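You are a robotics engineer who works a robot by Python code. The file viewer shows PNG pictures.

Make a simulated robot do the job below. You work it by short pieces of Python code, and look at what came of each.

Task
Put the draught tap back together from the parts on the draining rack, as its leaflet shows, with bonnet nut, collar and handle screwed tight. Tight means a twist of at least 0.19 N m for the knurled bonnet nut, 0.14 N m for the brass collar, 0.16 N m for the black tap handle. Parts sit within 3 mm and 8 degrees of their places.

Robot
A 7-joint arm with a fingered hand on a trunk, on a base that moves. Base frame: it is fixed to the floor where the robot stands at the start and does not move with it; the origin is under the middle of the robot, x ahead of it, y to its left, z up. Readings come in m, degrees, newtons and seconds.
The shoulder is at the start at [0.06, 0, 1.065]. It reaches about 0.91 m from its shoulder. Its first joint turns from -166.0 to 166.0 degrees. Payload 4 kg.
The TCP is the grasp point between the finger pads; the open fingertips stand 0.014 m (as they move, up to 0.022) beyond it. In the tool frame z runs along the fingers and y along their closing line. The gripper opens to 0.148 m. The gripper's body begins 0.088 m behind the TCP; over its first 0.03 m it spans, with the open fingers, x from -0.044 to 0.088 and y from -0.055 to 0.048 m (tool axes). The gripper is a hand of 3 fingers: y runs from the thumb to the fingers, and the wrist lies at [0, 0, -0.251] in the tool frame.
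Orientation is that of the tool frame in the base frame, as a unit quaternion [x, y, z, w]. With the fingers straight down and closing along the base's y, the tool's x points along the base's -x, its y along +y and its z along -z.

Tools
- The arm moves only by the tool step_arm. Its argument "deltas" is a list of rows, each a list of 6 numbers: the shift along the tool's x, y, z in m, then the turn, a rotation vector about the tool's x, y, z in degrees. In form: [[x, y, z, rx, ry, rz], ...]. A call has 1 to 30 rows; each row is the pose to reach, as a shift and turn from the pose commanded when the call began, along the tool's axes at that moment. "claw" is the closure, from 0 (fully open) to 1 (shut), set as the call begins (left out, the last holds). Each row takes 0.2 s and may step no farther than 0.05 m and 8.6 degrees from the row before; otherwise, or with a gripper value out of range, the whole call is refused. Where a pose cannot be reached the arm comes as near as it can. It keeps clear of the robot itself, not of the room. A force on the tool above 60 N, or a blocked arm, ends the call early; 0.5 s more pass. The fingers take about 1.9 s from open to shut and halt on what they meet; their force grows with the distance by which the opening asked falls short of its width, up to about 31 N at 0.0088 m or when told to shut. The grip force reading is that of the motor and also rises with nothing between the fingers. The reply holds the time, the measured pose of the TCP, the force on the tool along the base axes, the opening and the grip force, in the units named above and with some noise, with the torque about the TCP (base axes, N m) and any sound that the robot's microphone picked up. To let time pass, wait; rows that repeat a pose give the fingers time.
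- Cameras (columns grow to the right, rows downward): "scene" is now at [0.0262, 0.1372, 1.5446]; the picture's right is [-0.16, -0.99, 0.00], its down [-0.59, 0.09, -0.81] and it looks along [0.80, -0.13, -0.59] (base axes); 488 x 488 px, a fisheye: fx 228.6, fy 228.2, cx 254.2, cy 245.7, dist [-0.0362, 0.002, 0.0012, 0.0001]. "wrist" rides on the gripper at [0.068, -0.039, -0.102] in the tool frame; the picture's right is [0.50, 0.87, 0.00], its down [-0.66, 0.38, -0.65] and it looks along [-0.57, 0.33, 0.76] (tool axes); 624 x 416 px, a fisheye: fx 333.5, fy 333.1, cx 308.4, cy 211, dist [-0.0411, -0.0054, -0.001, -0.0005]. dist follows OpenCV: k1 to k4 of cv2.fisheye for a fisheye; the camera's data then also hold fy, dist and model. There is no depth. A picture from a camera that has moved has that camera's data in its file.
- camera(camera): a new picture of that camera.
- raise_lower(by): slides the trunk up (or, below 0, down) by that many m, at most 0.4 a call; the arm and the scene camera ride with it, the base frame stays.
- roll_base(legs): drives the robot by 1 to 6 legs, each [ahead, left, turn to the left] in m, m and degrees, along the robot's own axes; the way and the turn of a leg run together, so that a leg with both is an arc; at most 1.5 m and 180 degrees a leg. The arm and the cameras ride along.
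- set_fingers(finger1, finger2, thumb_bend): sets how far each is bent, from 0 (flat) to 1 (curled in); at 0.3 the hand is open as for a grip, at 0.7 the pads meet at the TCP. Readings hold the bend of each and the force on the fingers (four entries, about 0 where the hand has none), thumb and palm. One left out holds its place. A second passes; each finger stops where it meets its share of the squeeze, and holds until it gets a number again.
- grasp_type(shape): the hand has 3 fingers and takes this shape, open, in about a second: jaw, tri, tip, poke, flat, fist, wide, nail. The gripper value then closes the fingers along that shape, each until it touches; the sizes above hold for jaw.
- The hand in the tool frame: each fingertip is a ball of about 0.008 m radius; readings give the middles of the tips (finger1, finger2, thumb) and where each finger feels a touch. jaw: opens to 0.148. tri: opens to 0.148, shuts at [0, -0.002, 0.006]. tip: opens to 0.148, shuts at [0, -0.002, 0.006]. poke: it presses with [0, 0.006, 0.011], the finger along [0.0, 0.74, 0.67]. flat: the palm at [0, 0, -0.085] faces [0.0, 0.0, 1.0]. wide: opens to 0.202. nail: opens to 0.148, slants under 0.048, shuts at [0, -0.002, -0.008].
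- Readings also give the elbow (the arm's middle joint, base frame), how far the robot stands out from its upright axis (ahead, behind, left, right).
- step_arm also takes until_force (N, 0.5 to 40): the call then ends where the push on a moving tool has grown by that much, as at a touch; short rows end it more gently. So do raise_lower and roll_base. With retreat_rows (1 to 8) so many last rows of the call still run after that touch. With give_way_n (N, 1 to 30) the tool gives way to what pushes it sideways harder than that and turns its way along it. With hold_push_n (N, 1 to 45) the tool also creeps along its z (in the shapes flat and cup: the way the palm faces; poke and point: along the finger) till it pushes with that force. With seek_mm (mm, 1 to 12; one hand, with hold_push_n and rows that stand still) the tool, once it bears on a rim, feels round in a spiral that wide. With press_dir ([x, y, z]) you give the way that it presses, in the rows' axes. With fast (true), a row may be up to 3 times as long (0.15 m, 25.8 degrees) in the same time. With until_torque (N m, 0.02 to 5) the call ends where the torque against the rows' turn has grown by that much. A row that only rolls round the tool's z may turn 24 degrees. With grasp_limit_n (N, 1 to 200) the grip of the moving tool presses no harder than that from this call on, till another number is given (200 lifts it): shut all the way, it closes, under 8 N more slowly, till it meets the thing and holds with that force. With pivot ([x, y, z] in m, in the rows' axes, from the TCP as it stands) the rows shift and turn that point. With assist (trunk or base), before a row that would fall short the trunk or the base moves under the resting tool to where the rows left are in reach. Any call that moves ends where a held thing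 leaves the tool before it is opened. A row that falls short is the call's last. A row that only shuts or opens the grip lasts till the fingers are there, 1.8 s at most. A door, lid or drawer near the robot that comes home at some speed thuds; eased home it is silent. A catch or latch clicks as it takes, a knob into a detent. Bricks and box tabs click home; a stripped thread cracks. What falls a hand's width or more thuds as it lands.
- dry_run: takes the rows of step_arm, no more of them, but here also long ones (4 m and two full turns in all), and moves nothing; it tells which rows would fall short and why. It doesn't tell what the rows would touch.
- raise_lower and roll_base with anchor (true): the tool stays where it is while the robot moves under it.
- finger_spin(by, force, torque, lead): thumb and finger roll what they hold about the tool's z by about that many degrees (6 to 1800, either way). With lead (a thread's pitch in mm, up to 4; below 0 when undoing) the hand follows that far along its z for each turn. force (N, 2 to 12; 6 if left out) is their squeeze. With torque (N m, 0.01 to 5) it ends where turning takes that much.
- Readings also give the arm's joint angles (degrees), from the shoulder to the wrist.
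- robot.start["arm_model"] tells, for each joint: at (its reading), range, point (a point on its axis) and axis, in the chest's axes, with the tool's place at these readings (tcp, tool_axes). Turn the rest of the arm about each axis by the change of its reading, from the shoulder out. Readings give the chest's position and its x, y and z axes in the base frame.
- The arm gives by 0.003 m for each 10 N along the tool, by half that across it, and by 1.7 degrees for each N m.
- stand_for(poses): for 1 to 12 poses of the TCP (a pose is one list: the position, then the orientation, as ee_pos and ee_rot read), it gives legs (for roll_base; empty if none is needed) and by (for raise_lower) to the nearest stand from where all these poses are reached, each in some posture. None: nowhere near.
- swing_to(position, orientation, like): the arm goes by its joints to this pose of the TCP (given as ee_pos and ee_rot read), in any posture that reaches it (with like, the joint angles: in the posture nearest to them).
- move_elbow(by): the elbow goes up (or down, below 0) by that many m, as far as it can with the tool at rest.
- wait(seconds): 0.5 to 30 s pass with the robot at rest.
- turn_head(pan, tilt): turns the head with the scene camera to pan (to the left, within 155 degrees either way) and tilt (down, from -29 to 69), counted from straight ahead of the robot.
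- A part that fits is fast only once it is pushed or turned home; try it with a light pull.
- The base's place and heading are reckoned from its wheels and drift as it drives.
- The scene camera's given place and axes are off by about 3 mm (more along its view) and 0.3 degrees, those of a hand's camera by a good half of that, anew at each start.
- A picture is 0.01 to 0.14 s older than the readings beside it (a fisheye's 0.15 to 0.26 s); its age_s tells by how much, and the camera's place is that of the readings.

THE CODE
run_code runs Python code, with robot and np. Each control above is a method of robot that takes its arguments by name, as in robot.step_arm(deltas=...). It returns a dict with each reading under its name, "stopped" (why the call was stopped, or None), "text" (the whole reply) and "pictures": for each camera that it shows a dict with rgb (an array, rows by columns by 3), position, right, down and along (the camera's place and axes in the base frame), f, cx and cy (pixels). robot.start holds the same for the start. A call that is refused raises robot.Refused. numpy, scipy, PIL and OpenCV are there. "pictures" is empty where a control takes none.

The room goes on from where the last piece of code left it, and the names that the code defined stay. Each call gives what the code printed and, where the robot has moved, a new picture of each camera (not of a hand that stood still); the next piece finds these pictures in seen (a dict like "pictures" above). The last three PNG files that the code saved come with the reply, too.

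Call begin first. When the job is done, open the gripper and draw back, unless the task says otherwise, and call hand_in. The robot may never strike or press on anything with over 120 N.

Request:
begin()

```text
The code runs in /workdir/runs/start0.
time_s: 0.0
ee_pos: [0.374, 0.2034, 1.193]
ee_rot: [0.0, 1.0, 0.0, 0.0]
contact_force: [0.3, 0.1, -0.3]
ft_torque: [0.02, 0.0, -0.02]
gripper_width: 0.1479
finger_force: 0.0
shape: jaw
bend: [0.3, 0.3, 0.3]
finger forces: [0.1, 0.1, 0.0, 0.0, 0.1, 0.0]
fingertips: [[0.0711, 0.0411, 0.0063], [-0.071, 0.0408, 0.0064], [-0.0004, -0.0818, 0.0057]]
joint angles: [-39.6, 2.5, -7.2, 86.2, 0.3, 91.3, -57.5]
elbow: [0.1001, 0.0274, 1.3998]
trunk travel left (down, up): [-0.5, 0.09]
robot x, y, heading: [-0.0004, -0.002, 0.1]
stands out: [0.457, 0.285, 0.325, 0.261]
chest position: [-0.0003, -0.0002, 1.065]
chest axes: [[1.0, 0.0, 0.0], [0.0, 1.0, -0.0001], [0.0, 0.0001, 1.0]]
head pan, tilt: [-9.1, 36.4]
at 0 s; pictures: scene, wrist
```

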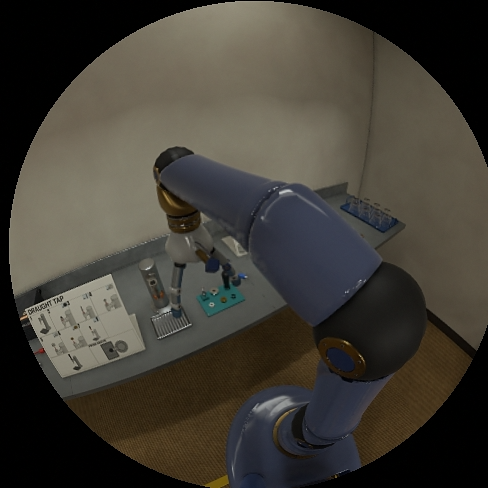

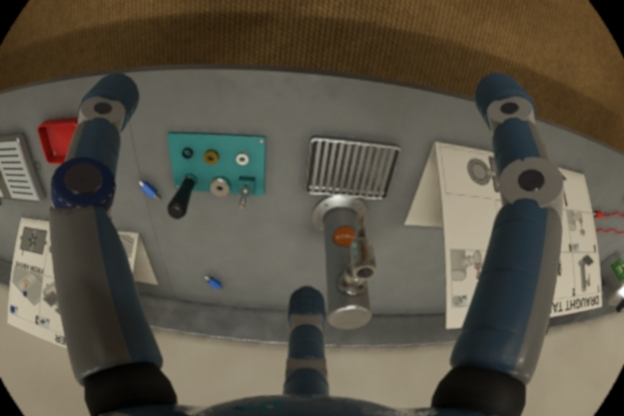

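```python
import numpy as np, cv2
from PIL import Image
for k,v in robot.start.items():
    if k=='pictures':
        for c,p in v.items():
            print(c,{a:(b if a!='rgb' else b.shape) for a,b in p.items()})
    else: print(k,v)
def save(rgb,name,box=None,s=3):
    if box: rgb=rgb[box[1]:box[3],box[0]:box[2]]
    im=cv2.resize(rgb,None,fx=s,fy=s,interpolation=cv2.INTER_CUBIC)
    Image.fromarray(im).save(name)
P=robot.start['pictures']
save(P['scene']['rgb'],'a.png',(10,230,280,400),5)
save(P['wrist']['rgb'],'b.png',(130,100,430,340),4)
```

```text
stopped None
text time_s: 0.0
ee_pos: [0.374, 0.2034, 1.193]
ee_rot: [0.0, 1.0, 0.0, 0.0]
contact_force: [0.3, 0.1, -0.3]
ft_torque: [0.02, 0.0, -0.02]
gripper_width: 0.1479
finger_force: 0.0
shape: jaw
bend: [0.3, 0.3, 0.3]
finger forces: [0.1, 0.1, 0.0, 0.0, 0.1, 0.0]
fingertips: [[0.0711, 0.0411, 0.0063], [-0.071, 0.0408, 0.0064], [-0.0004, -0.0818, 0.0057]]
joint angles: [-39.6, 2.5, -7.2, 86.2, 0.3, 91.3, -57.5]
elbow: [0.1001, 0.0274, 1.3998]
trunk travel left (down, up): [-0.5, 0.09]
robot x, y, heading: [-0.0004, -0.002, 0.1]
stands out: [0.457, 0.285, 0.325, 0.261]
chest position: [-0.0003, -0.0002, 1.065]
chest axes: [[1.0, 0.0, 0.0], [0.0, 1.0, -0.0001], [0.0, 0.0001, 1.0]]
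head pan, tilt: [-9.1, 36.4]
time_s 0.0
ee_pos [0.374, 0.2034, 1.193]
ee_rot [0.0, 1.0, 0.0, 0.0]
contact_force [0.3, 0.1, -0.3]
ft_torque [0.02, 0.0, -0.02]
gripper_width 0.1479
finger_force 0.0
shape jaw
bend [0.3, 0.3, 0.3]
finger forces [0.1, 0.1, 0.0, 0.0, 0.1, 0.0]
fingertips [[0.0711, 0.0411, 0.0063], [-0.071, 0.0408, 0.0064], [-0.0004, -0.0818, 0.0057]]
joint angles [-39.6, 2.5, -7.2, 86.2, 0.3, 91.3, -57.5]
elbow [0.1001, 0.0274, 1.3998]
trunk travel left (down, up) [-0.5, 0.09]
robot x, y, heading [-0.0004, -0.002, 0.1]
stands out [0.457, 0.285, 0.325, 0.261]
chest position [-0.0003, -0.0002, 1.065]
chest axes [[1.0, 0.0, 0.0], [0.0, 1.0, -0.0001], [0.0, 0.0001, 1.0]]
head pan, tilt [-9.1, 36.4]
scene {'position': array([0.0262, 0.1372, 1.5446]), 'right': array([-1.587e-01, -9.873e-01,  1.000e-04]), 'down': array([-0.5853,  0.094 , -0.8053]), 'along': array([ 0.7951, -0.1279, -0.5928]), 'f': 228.6, 'cx': 254.2, 'cy': 245.7, 'fy': 228.2, 'dist': array([-0.0362,  0.002 ,  0.0012,  0.0001]), 'model': 'fisheye', 'age_s': 0.239, 'rgb': (488, 488, 3)}
wrist {'position': array([0.306 , 0.1627, 1.2946]), 'right': array([-0.5009,  0.8655, -0.0019]), 'down': array([0.6543, 0.38  , 0.6539]), 'along': array([ 0.5667,  0.3263, -0.7566]), 'f': 333.5, 'cx': 308.4, 'cy': 211.0, 'fy': 333.1, 'dist': array([-0.0411, -0.0054, -0.001 , -0.0005]), 'model': 'fisheye', 'age_s': 0.173, 'rgb': (416, 624, 3)}
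arm_model {'at': [-39.6, 2.54, -7.17, 86.16, 0.31, 91.32, -57.55], 'range': [[-164.0, 164.0], [-84.0, 118.0], [-147.0, 147.0], [2.0, 147.0], [-164.0, 164.0], [-115.0, 115.0], [-172.0, 172.0]], 'point': [[0.06, -0.0001, -0.1617], [0.06, -0.0001, 0.0002], [0.0634, 0.0027, 0.1011], [0.1022, 0.0289, 0.3349], [0.1887, 0.0841, 0.3738], [0.3743, 0.2021, 0.3789], [0.3743, 0.2021, 0.3089]], 'axis': [[0.0, 0.0001, -1.0], [-0.6374, 0.7705, 0.0001], [0.0341, 0.0281, 0.999], [-0.5364, 0.844, -0.0054], [0.8437, 0.5363, 0.0232], [-0.5365, 0.8439, 0.0], [0.0001, 0.0001, -1.0]], 'slides': [False, False, False, False, False, False, False], 'tcp': [0.3743, 0.2021, 0.1282], 'tool_axes': [[-1.0, 0.0001, -0.0001], [0.0001, 1.0, 0.0001], [0.0001, 0.0001, -1.0]]}
at 0 s; pictures: a.png, b.png
```

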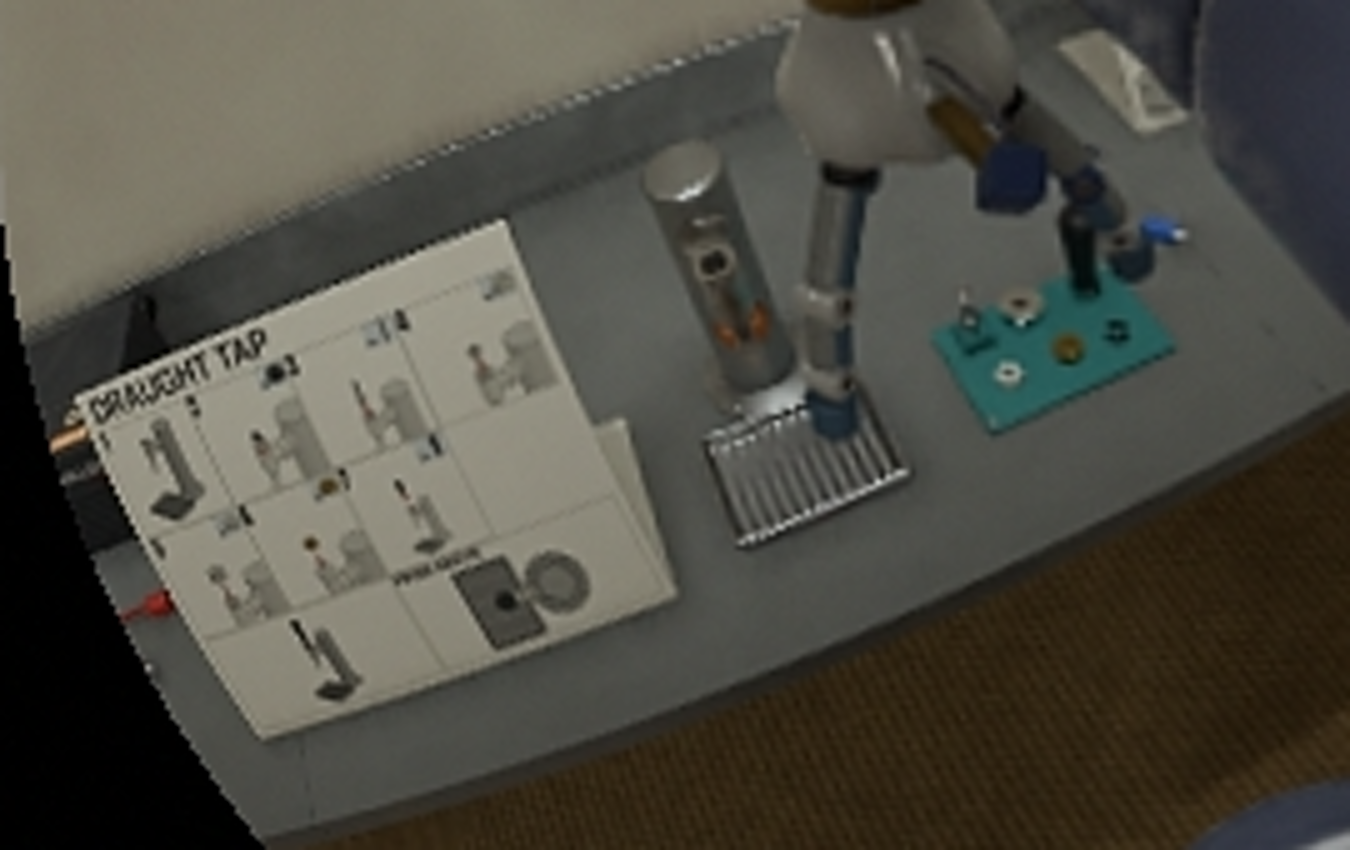

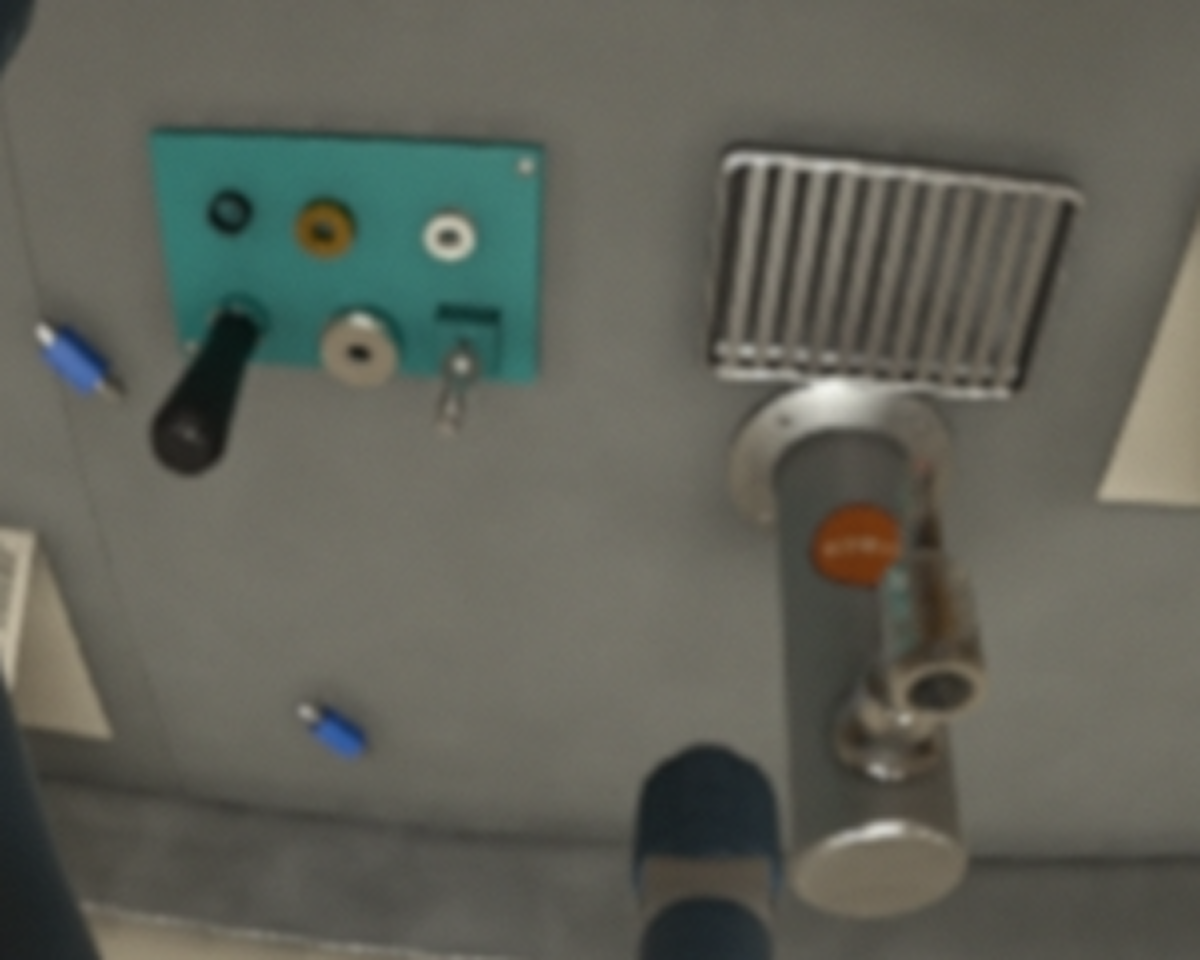

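```python
from scipy.spatial.transform import Rotation as Rot, Slerp
def ray(p,u,v):
    x=(u-p['cx'])/p['f']; y=(v-p['cy'])/p['fy']
    rd=np.hypot(x,y); k=p['dist']; th=rd
    for _ in range(20):
        f=th*(1+k[0]*th**2+k[1]*th**4+k[2]*th**6+k[3]*th**8)-rd
        df=1+3*k[0]*th**2+5*k[1]*th**4+7*k[2]*th**6+9*k[3]*th**8
        th-=f/df
    s=np.sin(th)/max(rd,1e-12)
    d=x*s*np.array(p['right'])+y*s*np.array(p['down'])+np.cos(th)*np.array(p['along'])
    return np.array(p['position']),d/np.linalg.norm(d)
def proj(p,X):
    X=np.asarray(X,float)-np.array(p['position'])
    x=X@np.array(p['right']);y=X@np.array(p['down']);z=X@np.array(p['along'])
    r=np.hypot(x,y);th=np.arctan2(r,z);k=p['dist']
    rd=th*(1+k[0]*th**2+k[1]*th**4+k[2]*th**6+k[3]*th**8)
    s=rd/np.maximum(r,1e-12)
    return np.stack([p['cx']+p['f']*x*s,p['cy']+p['fy']*y*s],-1)
def tri(obs):
    A=np.zeros((3,3));b=np.zeros(3);rs=[]
    for p,u,v in obs:
        o,d=ray(p,u,v);M=np.eye(3)-np.outer(d,d);A+=M;b+=M@o;rs.append((o,M))
    X=np.linalg.solve(A,b)
    return X,[round(float(np.linalg.norm(M@(X-o)))*1000,2) for o,M in rs]
def onz(p,u,v,z):
    o,d=ray(p,u,v);return o+d*(z-o[2])/d[2]
np.set_printoptions(precision=4,suppress=True,linewidth=160)
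S,W=P['scene'],P['wrist']
def sa(u,v): return (S,10+u/5-0.4,230+v/5-0.4)
def wb(u,v): return (W,130+u/4-0.375,100+v/4-0.375)
for n,a,b in [('white',(1009,373),(449,237)),('brass',(1068,348),(325,229)),('oring',(1117,331),(230,212)),('nut',(1020,301),(359,352)),('tap',(713,262),(941,689)),('col',(683,170),(879,872)),('rackFL',(995,433),(544,147)),('rackFR',(1177,347),(151,130)),('tray',(742,545),(1082,195))]:
    print(n,*tri([sa(*a),wb(*b)]))
for n,a,b in [('leaf BR',(677,595),(437,142)),('leaf TR',(503,220),(446,328))]:
    print(n,*tri([sa(*a),(W,*b)]))
```

```text
white [0.5772 0.2079 0.8807] [2.67, 2.67]
brass [0.5904 0.1629 0.8887] [1.42, 1.42]
oring [0.5978 0.126  0.8934] [0.02, 0.02]
nut [0.5973 0.192  0.9379] [2.25, 2.25]
tap [0.5638 0.3956 1.0284] [3.78, 3.78]
col [0.6591 0.4375 1.0346] [2.59, 2.59]
rackFL [0.5384 0.2243 0.8579] [1.34, 1.34]
rackFR [0.5959 0.0817 0.8685] [0.52, 0.52]
tray [0.458  0.421  0.8413] [2.12, 2.12]
leaf BR [0.4146 0.4694 0.839 ] [3.13, 3.13]
leaf TR [0.5645 0.5441 1.0804] [2.38, 2.38]
at 0 s; pictures: none, as the robot has not moved
```

```python
for uv in [(150,70),(250,68),(350,75),(450,98),(570,140)]:
    print(onz(W,*uv,0.84))
for uv in [(70,397),(150,372),(200,351),(250,324),(280,308),(405,226)]:
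    print(onz(S,*uv,0.84))
r=robot.turn_head(pan=30,tilt=55)
p=robot.camera(camera='scene')['pictures']['scene']; save(p['rgb'],'a.png',None,2)
r=robot.turn_head(pan=100,tilt=45)
p=robot.camera(camera='scene')['pictures']['scene']; save(p['rgb'],'b.png',None,2)
r=robot.turn_head(pan=30,tilt=40)
print(r['text'])
```

```text
[0.524  0.0142 0.84  ]
[0.4584 0.1555 0.84  ]
[0.3985 0.2827 0.84  ]
[0.3401 0.4314 0.84  ]
[0.2276 0.7115 0.84  ]
[0.1723 0.7814 0.84  ]
[0.3208 0.4433 0.84  ]
[0.4015 0.264  0.84  ]
[0.496  0.0771 0.84  ]
[ 0.5516 -0.0489  0.84  ]
[ 1.0367 -1.1409  0.84  ]
time_s: 5.1
ee_pos: [0.374, 0.2035, 1.193]
ee_rot: [0.0, 1.0, 0.0, 0.0]
contact_force: [0.1, -0.4, 0.3]
ft_torque: [0.01, -0.01, 0.0]
gripper_width: 0.1479
finger_force: 0.0
shape: jaw
bend: [0.3, 0.3, 0.3]
finger forces: [0.1, 0.1, 0.1, 0.0, 0.1, 0.0]
fingertips: [[0.0711, 0.0411, 0.0063], [-0.071, 0.0408, 0.0064], [-0.0004, -0.0818, 0.0057]]
joint angles: [-39.6, 2.5, -7.2, 86.2, 0.3, 91.3, -57.5]
elbow: [0.1001, 0.0274, 1.3998]
trunk travel left (down, up): [-0.5, 0.09]
robot x, y, heading: [-0.0004, -0.002, 0.1]
stands out: [0.457, 0.285, 0.337, 0.261]
chest position: [-0.0003, -0.0002, 1.065]
chest axes: [[1.0, 0.0, 0.0], [0.0, 1.0, -0.0001], [0.0, 0.0001, 1.0]]
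head pan, tilt: [30.1, 40.0]
at 5 s; pictures: scene, wrist, a.png, b.png
```

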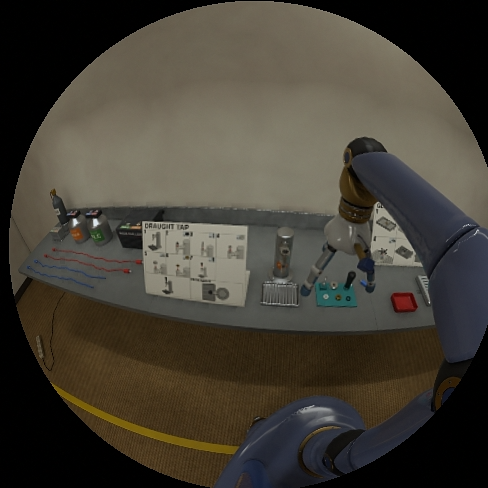

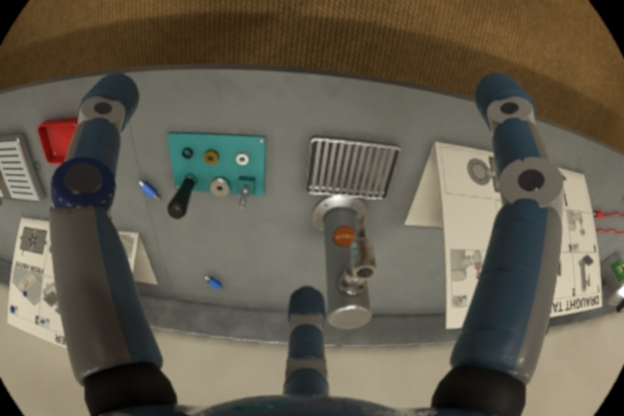

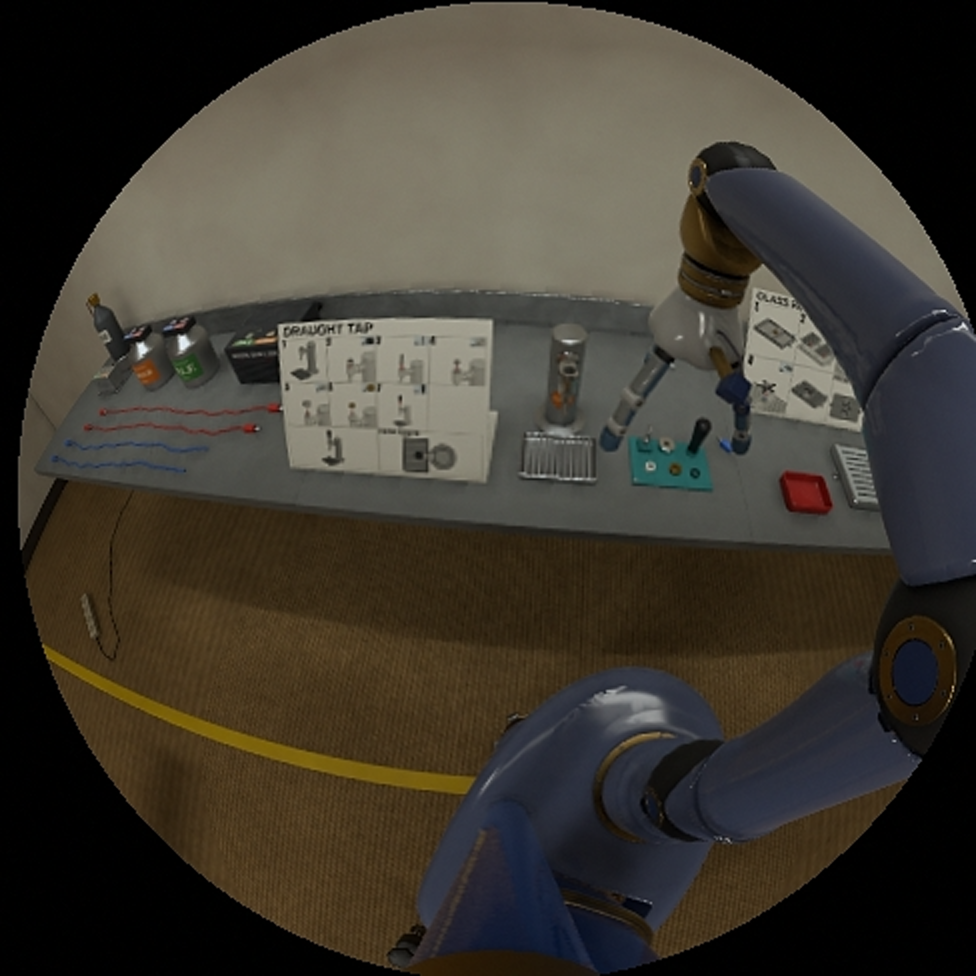

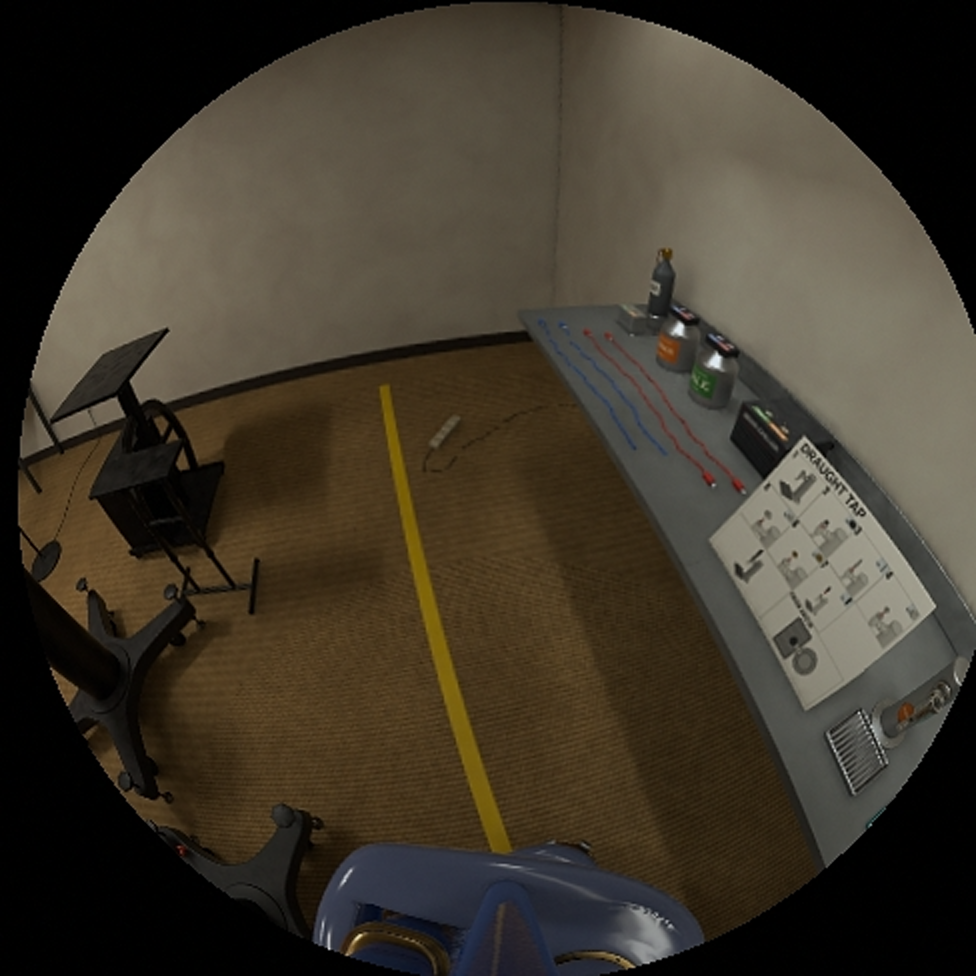

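```python
last={}
def upd(r):
    global last
    last=r
    return r
def pose(r=None):
    r=r or last
    return np.array(r['ee_pos'],float),Rot.from_quat(r['ee_rot'])
def brief(r=None):
    r=r or last
    print('t',r['time_s'],'pos',r['ee_pos'],'rot',r['ee_rot'],'F',r['contact_force'],'T',r['ft_torque'],'w',r['gripper_width'],'ff',r['finger_force'],'stop',r['stopped'])
r=upd(robot.roll_base(legs=[[0,0,24],[0.08,0.30,0]]))
print(r['text'])
r=upd(robot.turn_head(pan=5,tilt=45))
```

```text
time_s: 8.8
ee_pos: [0.2168, 0.6402, 1.1925]
ee_rot: [-0.198, 0.98, 0.0, 0.0]
contact_force: [0.1, -0.8, 0.0]
ft_torque: [-0.02, 0.01, 0.02]
gripper_width: 0.1479
finger_force: 0.1
shape: jaw
bend: [0.3, 0.3, 0.3]
finger forces: [0.1, 0.0, 0.0, 0.0, 0.1, 0.0]
fingertips: [[0.0711, 0.0411, 0.0063], [-0.071, 0.0408, 0.0064], [-0.0004, -0.0818, 0.0057]]
joint angles: [-39.6, 2.5, -7.2, 86.2, 0.3, 91.3, -57.5]
elbow: [0.0372, 0.3777, 1.4009]
trunk travel left (down, up): [-0.5, 0.09]
robot x, y, heading: [-0.0507, 0.3107, 22.7]
stands out: [0.457, 0.303, 0.337, 0.312]
chest position: [-0.0467, 0.3092, 1.0652]
chest axes: [[0.9214, 0.3887, 0.0], [-0.3887, 0.9214, -0.0004], [-0.0001, 0.0004, 1.0]]
head pan, tilt: [30.1, 40.0]
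at 10 s; pictures: scene, wrist
```

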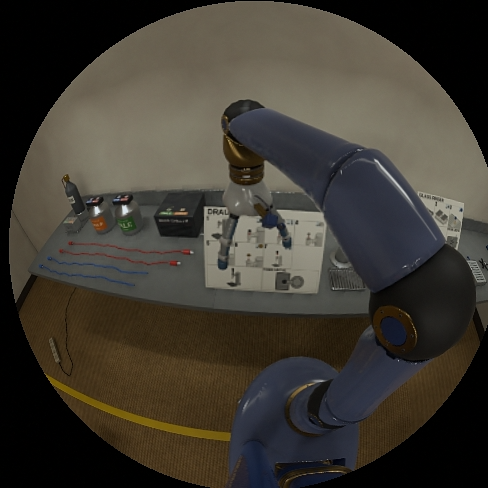

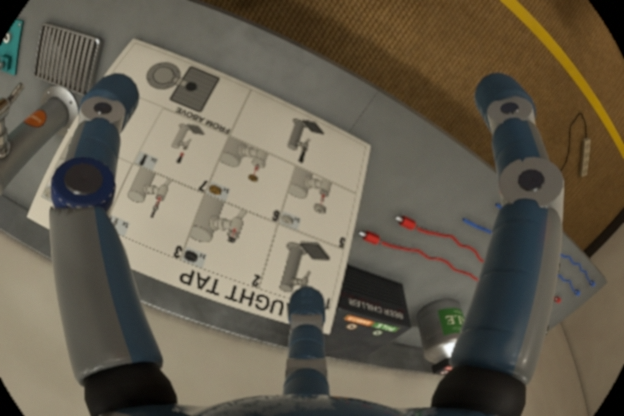

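```python
W2=seen['wrist'];S2=seen['scene']
BR=tri([(W2,134,39),(S2,319,293)]);BL=tri([(W2,371,145),(S2,205,286)]);TL=tri([(W2,331,332),(S2,205,206)]);TR=tri([(W2,27,215),(S2,325,212)])
print(BR,BL,TL,TR,sep='\n')
print(tri([(W2,134,39),(W,437,142)]),tri([(W2,27,215),(W,446,328)]))
def rect(p,O,U,V,w,h):
    # O top-left, U right vec, V down vec
    uu,vv=np.meshgrid((np.arange(w)+.5)/w,(np.arange(h)+.5)/h)
    X=O+uu[...,None]*U+vv[...,None]*V
    m=proj(p,X).astype(np.float32)
    return cv2.remap(p['rgb'],m[...,0],m[...,1],cv2.INTER_CUBIC)
im=rect(W2,TL[0],TR[0]-TL[0],BL[0]-TL[0],1200,1000)
Image.fromarray(im).save('a.png')
```

```text
(array([0.424 , 0.4636, 0.824 ]), [4.4, 4.4])
(array([0.2477, 0.8461, 0.8396]), [4.27, 4.27])
(array([0.3855, 0.9062, 1.0904]), [5.2, 5.2])
(array([0.5303, 0.5301, 1.1033]), [4.93, 4.93])
(array([0.4141, 0.4691, 0.8345]), [0.24, 0.24]) (array([0.5498, 0.5252, 1.0885]), [0.93, 0.93])
at 10 s; pictures: a.png
```

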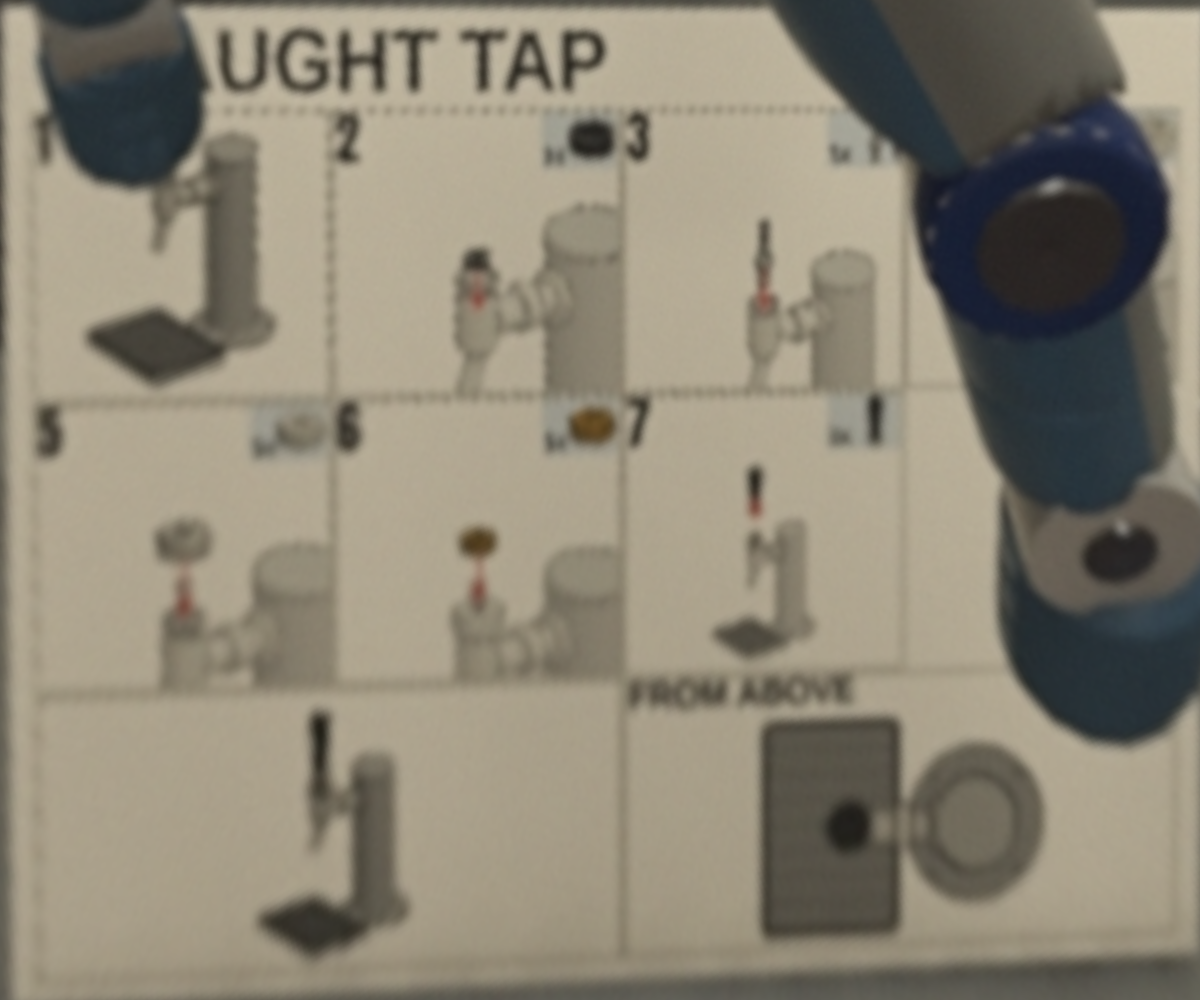

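```python
TH=np.radians(24.0)
A_=np.array([np.cos(TH),np.sin(TH),0]);B_=np.array([-np.sin(TH),np.cos(TH),0]);Z_=np.array([0,0,1.])
RD=Rot.from_quat([0,1,0,0])
def down(yaw): return Rot.from_euler('z',yaw,degrees=True)*RD
CAMP=np.array([0.068,-0.039,-0.102])
def camaxes(p,R):
    return R.inv().apply(np.array([p['right'],p['down'],p['along']]))
CAX=camaxes(W,RD); print(CAX, RD.inv().apply(W['position']-np.array(robot.start['ee_pos'])))
def rows_to(p0,R0,p1,R1,step=0.03,astep=6.0):
    dp=R0.inv().apply(p1-p0); rv=(R0.inv()*R1).as_rotvec(degrees=True)
    n=int(max(1,np.ceil(np.linalg.norm(dp)/step),np.ceil(np.linalg.norm(rv)/astep)))
    return [list(np.r_[dp*(i+1)/n,rv*(i+1)/n]) for i in range(n)]
def goto(p1,R1=None,step=0.03,astep=6.0,settle=0,**kw):
    while True:
        p0,R0=pose()
        R=R1 if R1 is not None else R0
        rows=rows_to(p0,R0,np.array(p1,float),R,step,astep)
        more=len(rows)+settle>30
        rows=rows[:25] if more else rows+[rows[-1]]*settle
        r=upd(robot.step_arm(deltas=[[float(x) for x in q] for q in rows],**kw))
        if r['stopped'] or not more: return r
def dry(p1,R1):
    p0,R0=pose()
    rows=rows_to(p0,R0,np.array(p1,float),R1,0.05,12)[:30]
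    return robot.dry_run(deltas=[[float(x) for x in q] for q in rows])['text']
def wpic(): 
    return robot.camera(camera='wrist')['pictures']['wrist']
def spic(): 
    return robot.camera(camera='scene')['pictures']['scene']
LO=np.array([0.55,0.525,1.088])+0.415*B_; LU=-0.415*B_; LV=np.array([0.414,0.469,0.835])-np.array([0.55,0.525,1.088])
LN=np.cross(LV,LU);LN/=np.linalg.norm(LN);print(LN)
R1=down(24-30)
Rt=Rot.from_rotvec(-B_*np.radians(10))*R1
print(Rt.apply(CAX[2]))
tgt=LO+0.62*LU+0.27*LV
cam=tgt-0.27*Rt.apply(CAX[2])
p1=cam-Rt.apply(CAMP)
tips=np.array(last['fingertips'])
print(p1,[(p1+Rt.apply(t)-LO)@LN for t in tips])
print(dry(p1,Rt))
```

```text
[[ 0.5009  0.8655  0.0019]
 [-0.6543  0.38   -0.6539]
 [-0.5667  0.3263  0.7566]] [ 0.068  -0.0407 -0.1016]
[-0.7899 -0.3517  0.5024]
[ 0.7087  0.3147 -0.6316]
[0.3446 0.6074 1.1034] [np.float64(0.1682799979244984), np.float64(0.07428175413808118), np.float64(0.1683071469051374)]
every row is in reach
fingertips at the last pose, as now bent (base frame): [[0.281, 0.656, 1.091], [0.421, 0.641, 1.113], [0.339, 0.527, 1.091]]
at 10 s; pictures: scene, wrist
```

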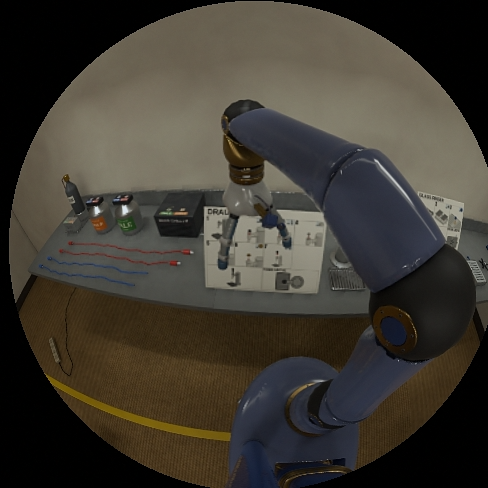

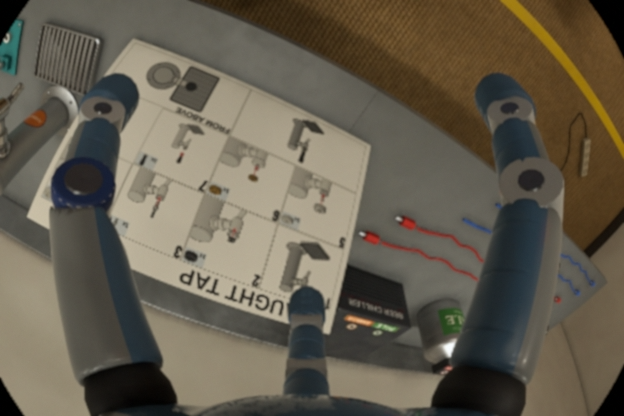

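```python
def leafview(fu,fv,d=0.245):
    tgt=LO+fu*LU+fv*LV
    cam=tgt-d*Rt.apply(CAX[2])
    r=goto(cam-Rt.apply(CAMP),Rt,settle=2); brief()
    robot.wait(seconds=0.5)
    return wpic()
def avgpic(n=4,cam='wrist'):
    ps=[robot.camera(camera=cam)['pictures'][cam] for _ in range(n)]
    p=dict(ps[-1]); p['rgb']=np.mean([q['rgb'].astype(np.float32) for q in ps],0).round().astype(np.uint8)
    for k in ['position','right','down','along']: p[k]=np.mean([q[k] for q in ps],0)
    return p
def sharp(im,s=3,a=1.0):
    f=im.astype(np.float32); return np.clip(f+a*(f-cv2.GaussianBlur(f,(0,0),s)),0,255).astype(np.uint8)
leafview(0.62,0.24); L1=avgpic()
im=rect(L1,LO+0.22*LU+0.0*LV,0.8*LU,0.5*LV,1500,660)
Image.fromarray(sharp(im,6,1.5)).save('a.png')
```

```text
t 12.0 pos [0.3677, 0.6174, 1.0964] rot [0.053, 0.995, 0.039, 0.079] F [1.2, 1.0, -0.7] T [-0.01, 0.02, 0.02] w 0.1479 ff 0.1 stop None
at 12 s; pictures: scene, wrist, a.png
```

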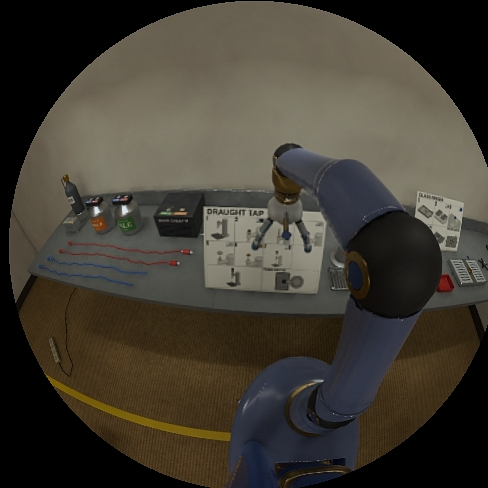

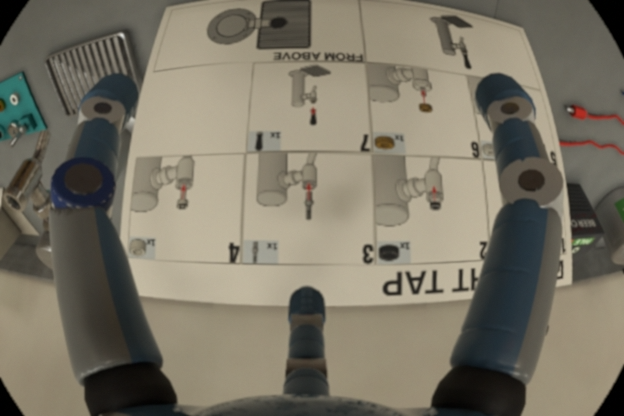

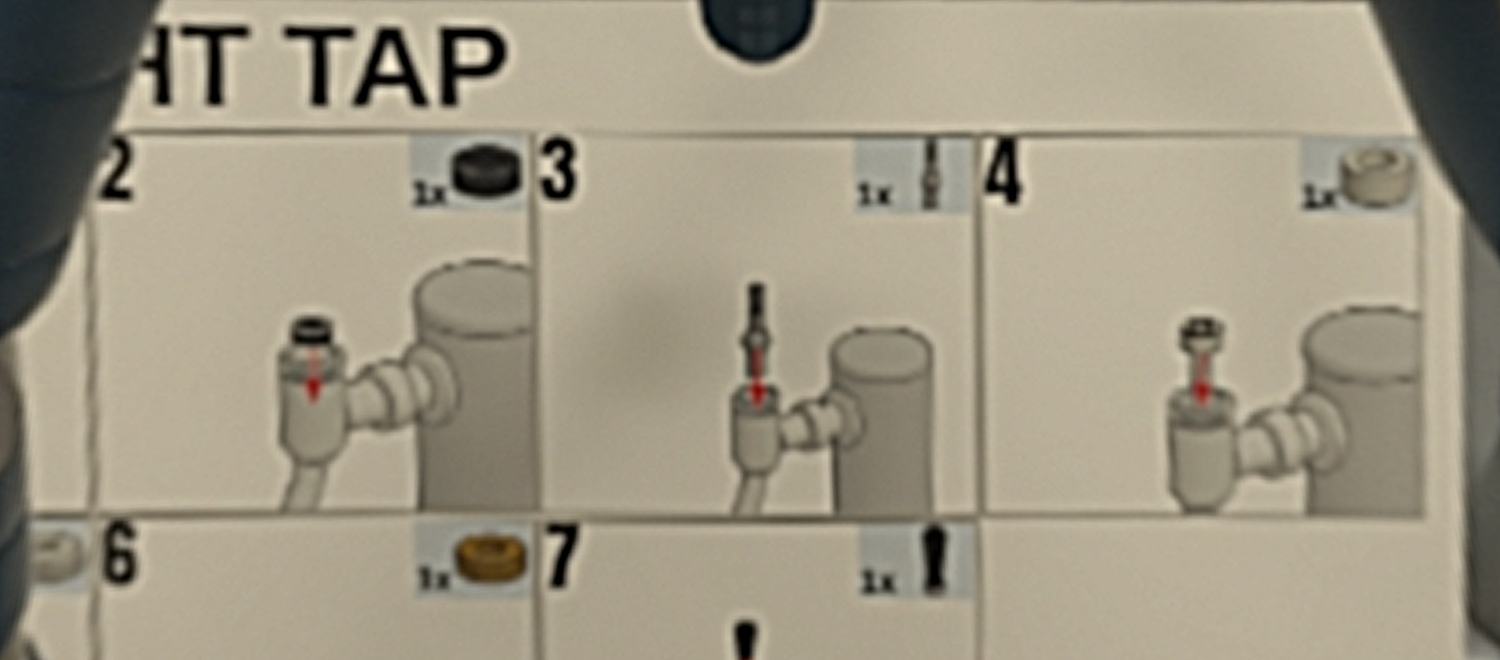

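```python
p0,R0=pose()
goto(p0+0.04*LN)
r=upd(robot.grasp_type(shape='fist')); print(r['fingertips'])
```

```text
[[-0.0133, -0.0095, -0.0154], [0.0143, -0.0212, -0.034], [-0.0001, 0.0323, -0.0353]]
at 15 s; pictures: scene, wrist
```

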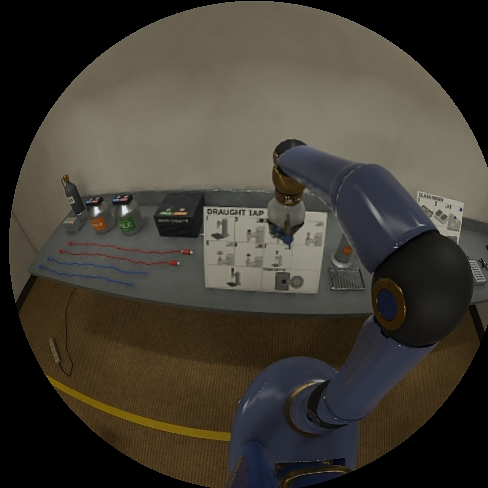

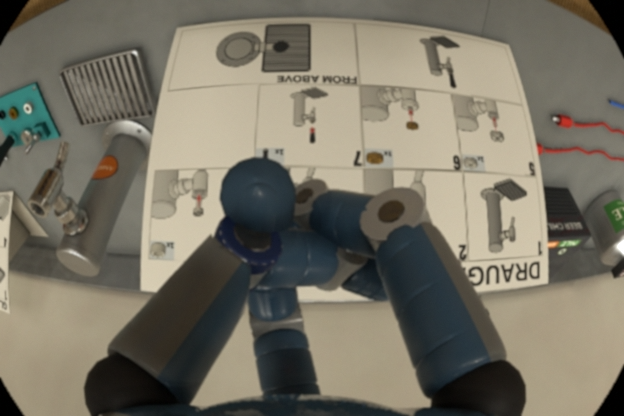

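```python
Rt2=Rot.from_rotvec(-B_*np.radians(28))*down(-6)
vd=Rt2.apply(CAX[2]*np.cos(np.radians(21))-CAX[1]*np.sin(np.radians(21)))
def leafview2(fu,fv,d=0.165):
    tgt=LO+fu*LU+fv*LV
    p1=tgt-d*vd-Rt2.apply(CAMP)
    print('clear',[round((p1+Rt2.apply(t)-LO)@LN,3) for t in [[0,0,0.003],[-0.044,0.048,-0.03],[-0.044,0.048,-0.09]]])
    r=goto(p1,Rt2,settle=2); brief()
    robot.wait(seconds=0.5)
    return avgpic()
p0,R0=pose()
L2=leafview2(0.5,0.25)
im=rect(L2,LO+0.25*LU+0.08*LV,0.52*LU,0.33*LV,1500,700)
Image.fromarray(sharp(im,6,1.5)).save('a.png')
L3=leafview2(0.75,0.25)
im=rect(L3,LO+0.5*LU+0.08*LV,0.52*LU,0.33*LV,1500,700)
Image.fromarray(sharp(im,6,1.5)).save('b.png')
L4=leafview2(0.38,0.53)
im=rect(L4,LO+0.0*LU+0.38*LV,0.78*LU,0.33*LV,1800,560)
Image.fromarray(sharp(im,6,1.5)).save('c.png')
```

```text
clear [np.float64(0.031), np.float64(0.026), np.float64(0.077)]
t 16.8 pos [0.4279, 0.6991, 1.0825] rot [0.051, 0.97, 0.108, 0.213] F [-0.1, 0.8, 0.0] T [0.01, 0.02, -0.01] w 0.0 ff 0.1 stop None
clear [np.float64(0.031), np.float64(0.026), np.float64(0.077)]
t 19.0 pos [0.4715, 0.6038, 1.082] rot [0.052, 0.968, 0.11, 0.217] F [0.9, -0.5, 0.4] T [-0.01, 0.01, -0.01] w 0.0 ff 0.0 stop None
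clear [np.float64(0.031), np.float64(0.026), np.float64(0.077)]
t 21.6 pos [0.3659, 0.7303, 1.0102] rot [0.052, 0.968, 0.11, 0.217] F [0.2, -0.5, 0.1] T [0.0, 0.0, 0.0] w 0.0 ff 0.0 stop None
at 22 s; pictures: scene, wrist, a.png, b.png, c.png
```

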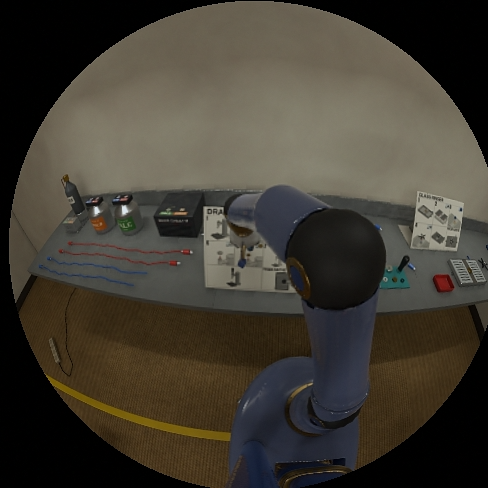

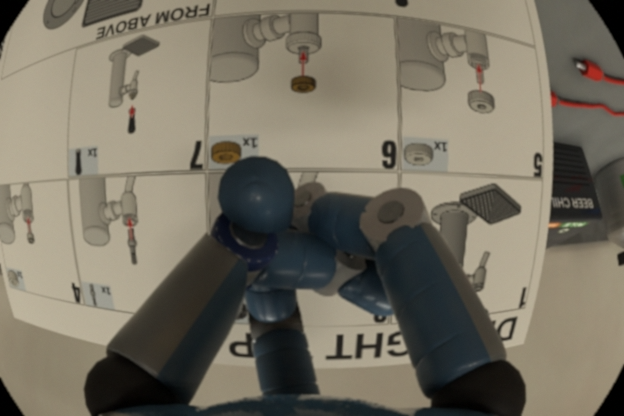

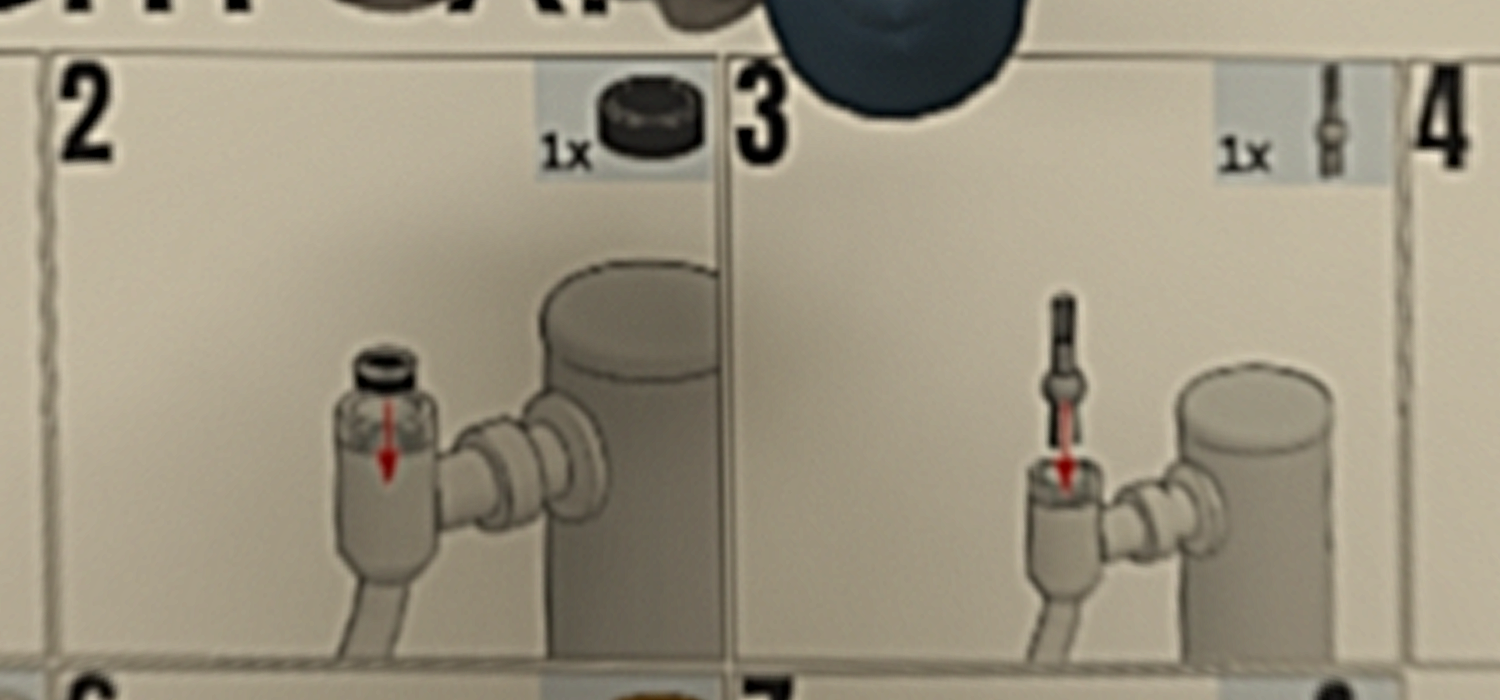

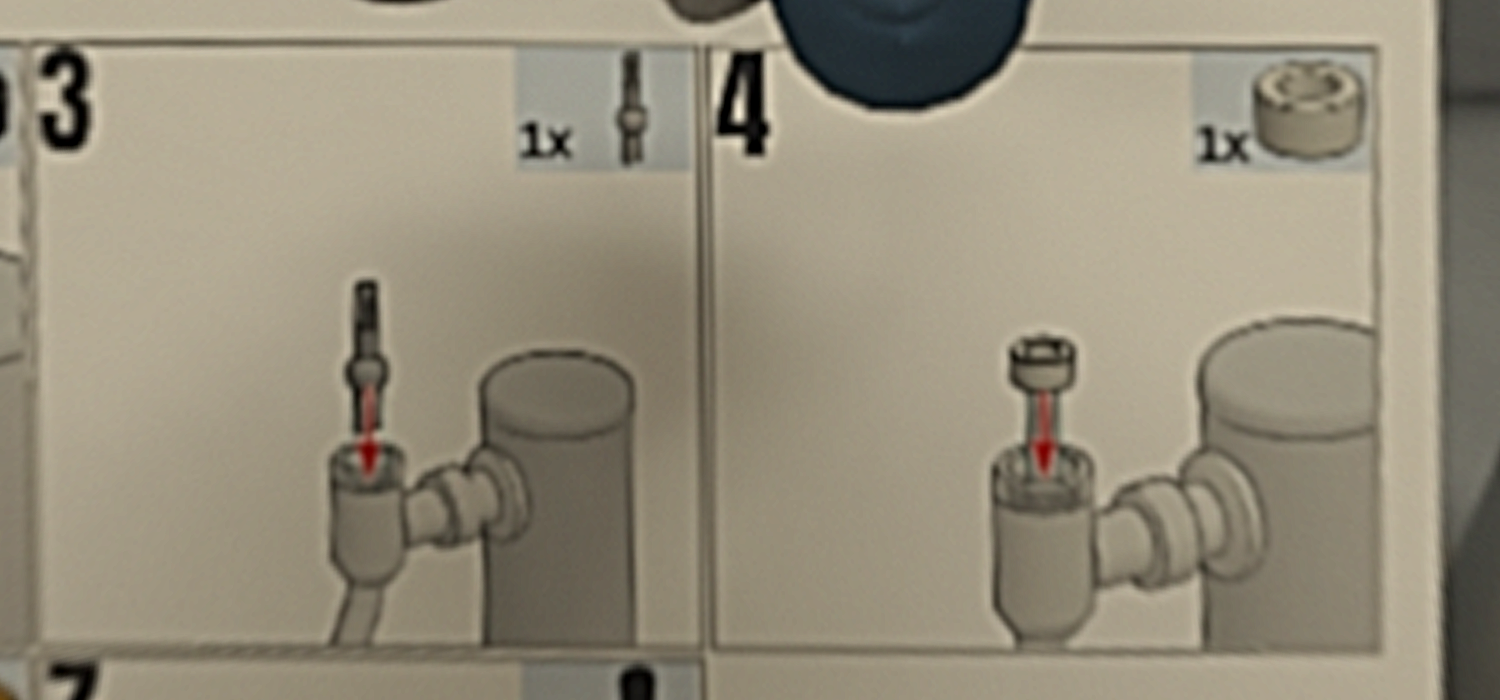

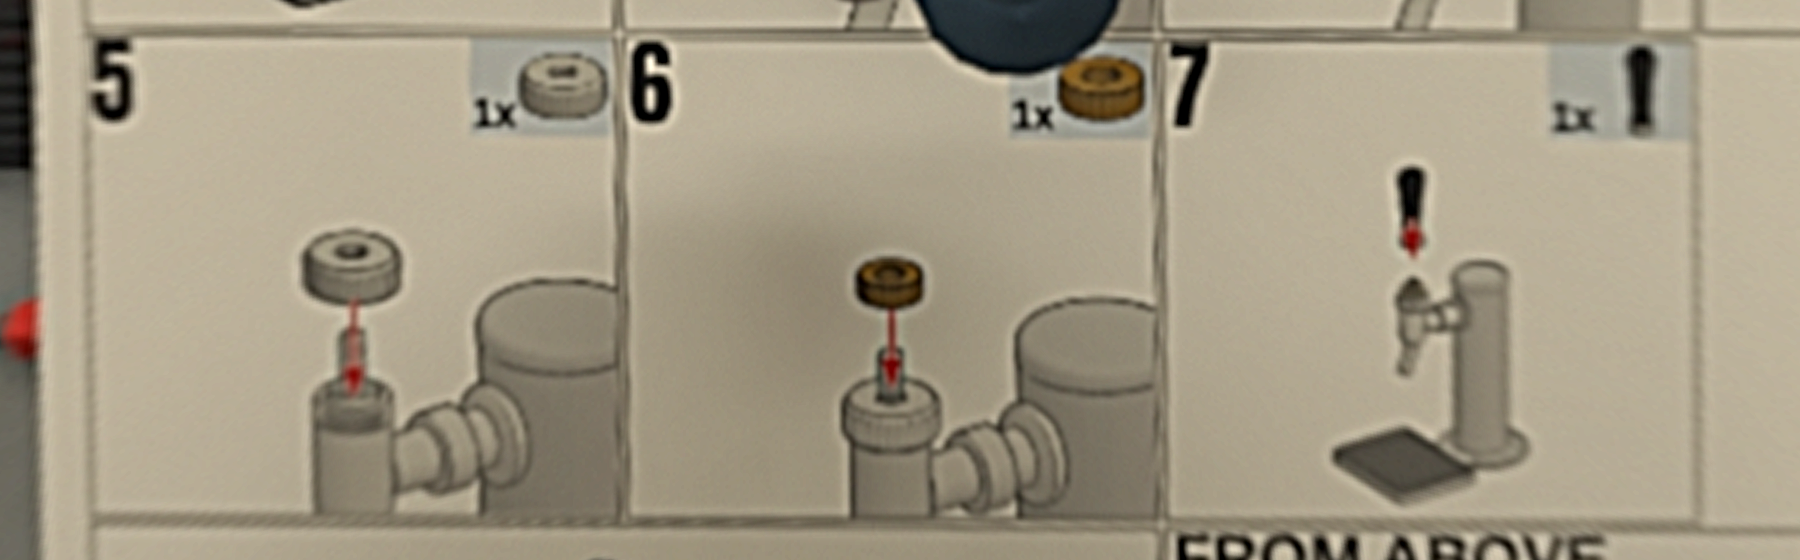

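```python
def T2B(a,b,z): return a*A_+b*B_+z*Z_
def B2T(p): p=np.asarray(p); return np.array([p@A_,p@B_,p[2]])
p0,R0=pose()
goto(p0+0.08*LN)
goto(T2B(0.45,0.36,1.22),down(-6)); brief()
upd(robot.grasp_type(shape='jaw'))
r=upd(robot.roll_base(legs=[[0.0,-0.29,0],[0.085,0,1.3]]))
print(r['text'])
print(B2T(np.r_[r['robot x, y, heading'][:2],0]))
```

```text
t 25.5 pos [0.266, 0.5117, 1.224] rot [0.05, 0.999, 0.001, -0.001] F [-0.4, 0.7, 0.6] T [-0.01, -0.05, 0.03] w 0.0 ff 0.0 stop None
time_s: 29.8
ee_pos: [0.4473, 0.2961, 1.223]
ee_rot: [0.039, 0.999, 0.001, -0.001]
contact_force: [0.3, 0.1, 0.3]
ft_torque: [0.0, 0.0, 0.0]
gripper_width: 0.1479
finger_force: 0.1
shape: jaw
bend: [0.3, 0.3, 0.3]
finger forces: [0.1, 0.0, 0.0, 0.0, 0.1, 0.0]
fingertips: [[0.0706, 0.0392, 0.0067], [-0.0708, 0.0414, 0.0056], [0.0001, -0.082, 0.0062]]
joint angles: [-40.7, -7.4, -24.9, 90.5, -3.1, 96.3, -45.8]
elbow: [0.2019, 0.0965, 1.4011]
trunk travel left (down, up): [-0.5, 0.09]
robot x, y, heading: [0.1406, 0.0879, 24.2]
stands out: [0.458, 0.344, 0.334, 0.318]
chest position: [0.1401, 0.0862, 1.065]
chest axes: [[0.9128, 0.4084, 0.0003], [-0.4084, 0.9128, -0.0001], [-0.0003, 0.0, 1.0]]
head pan, tilt: [5.1, 44.9]
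[0.1642 0.0231 0.    ]
at 30 s; pictures: scene, wrist
```

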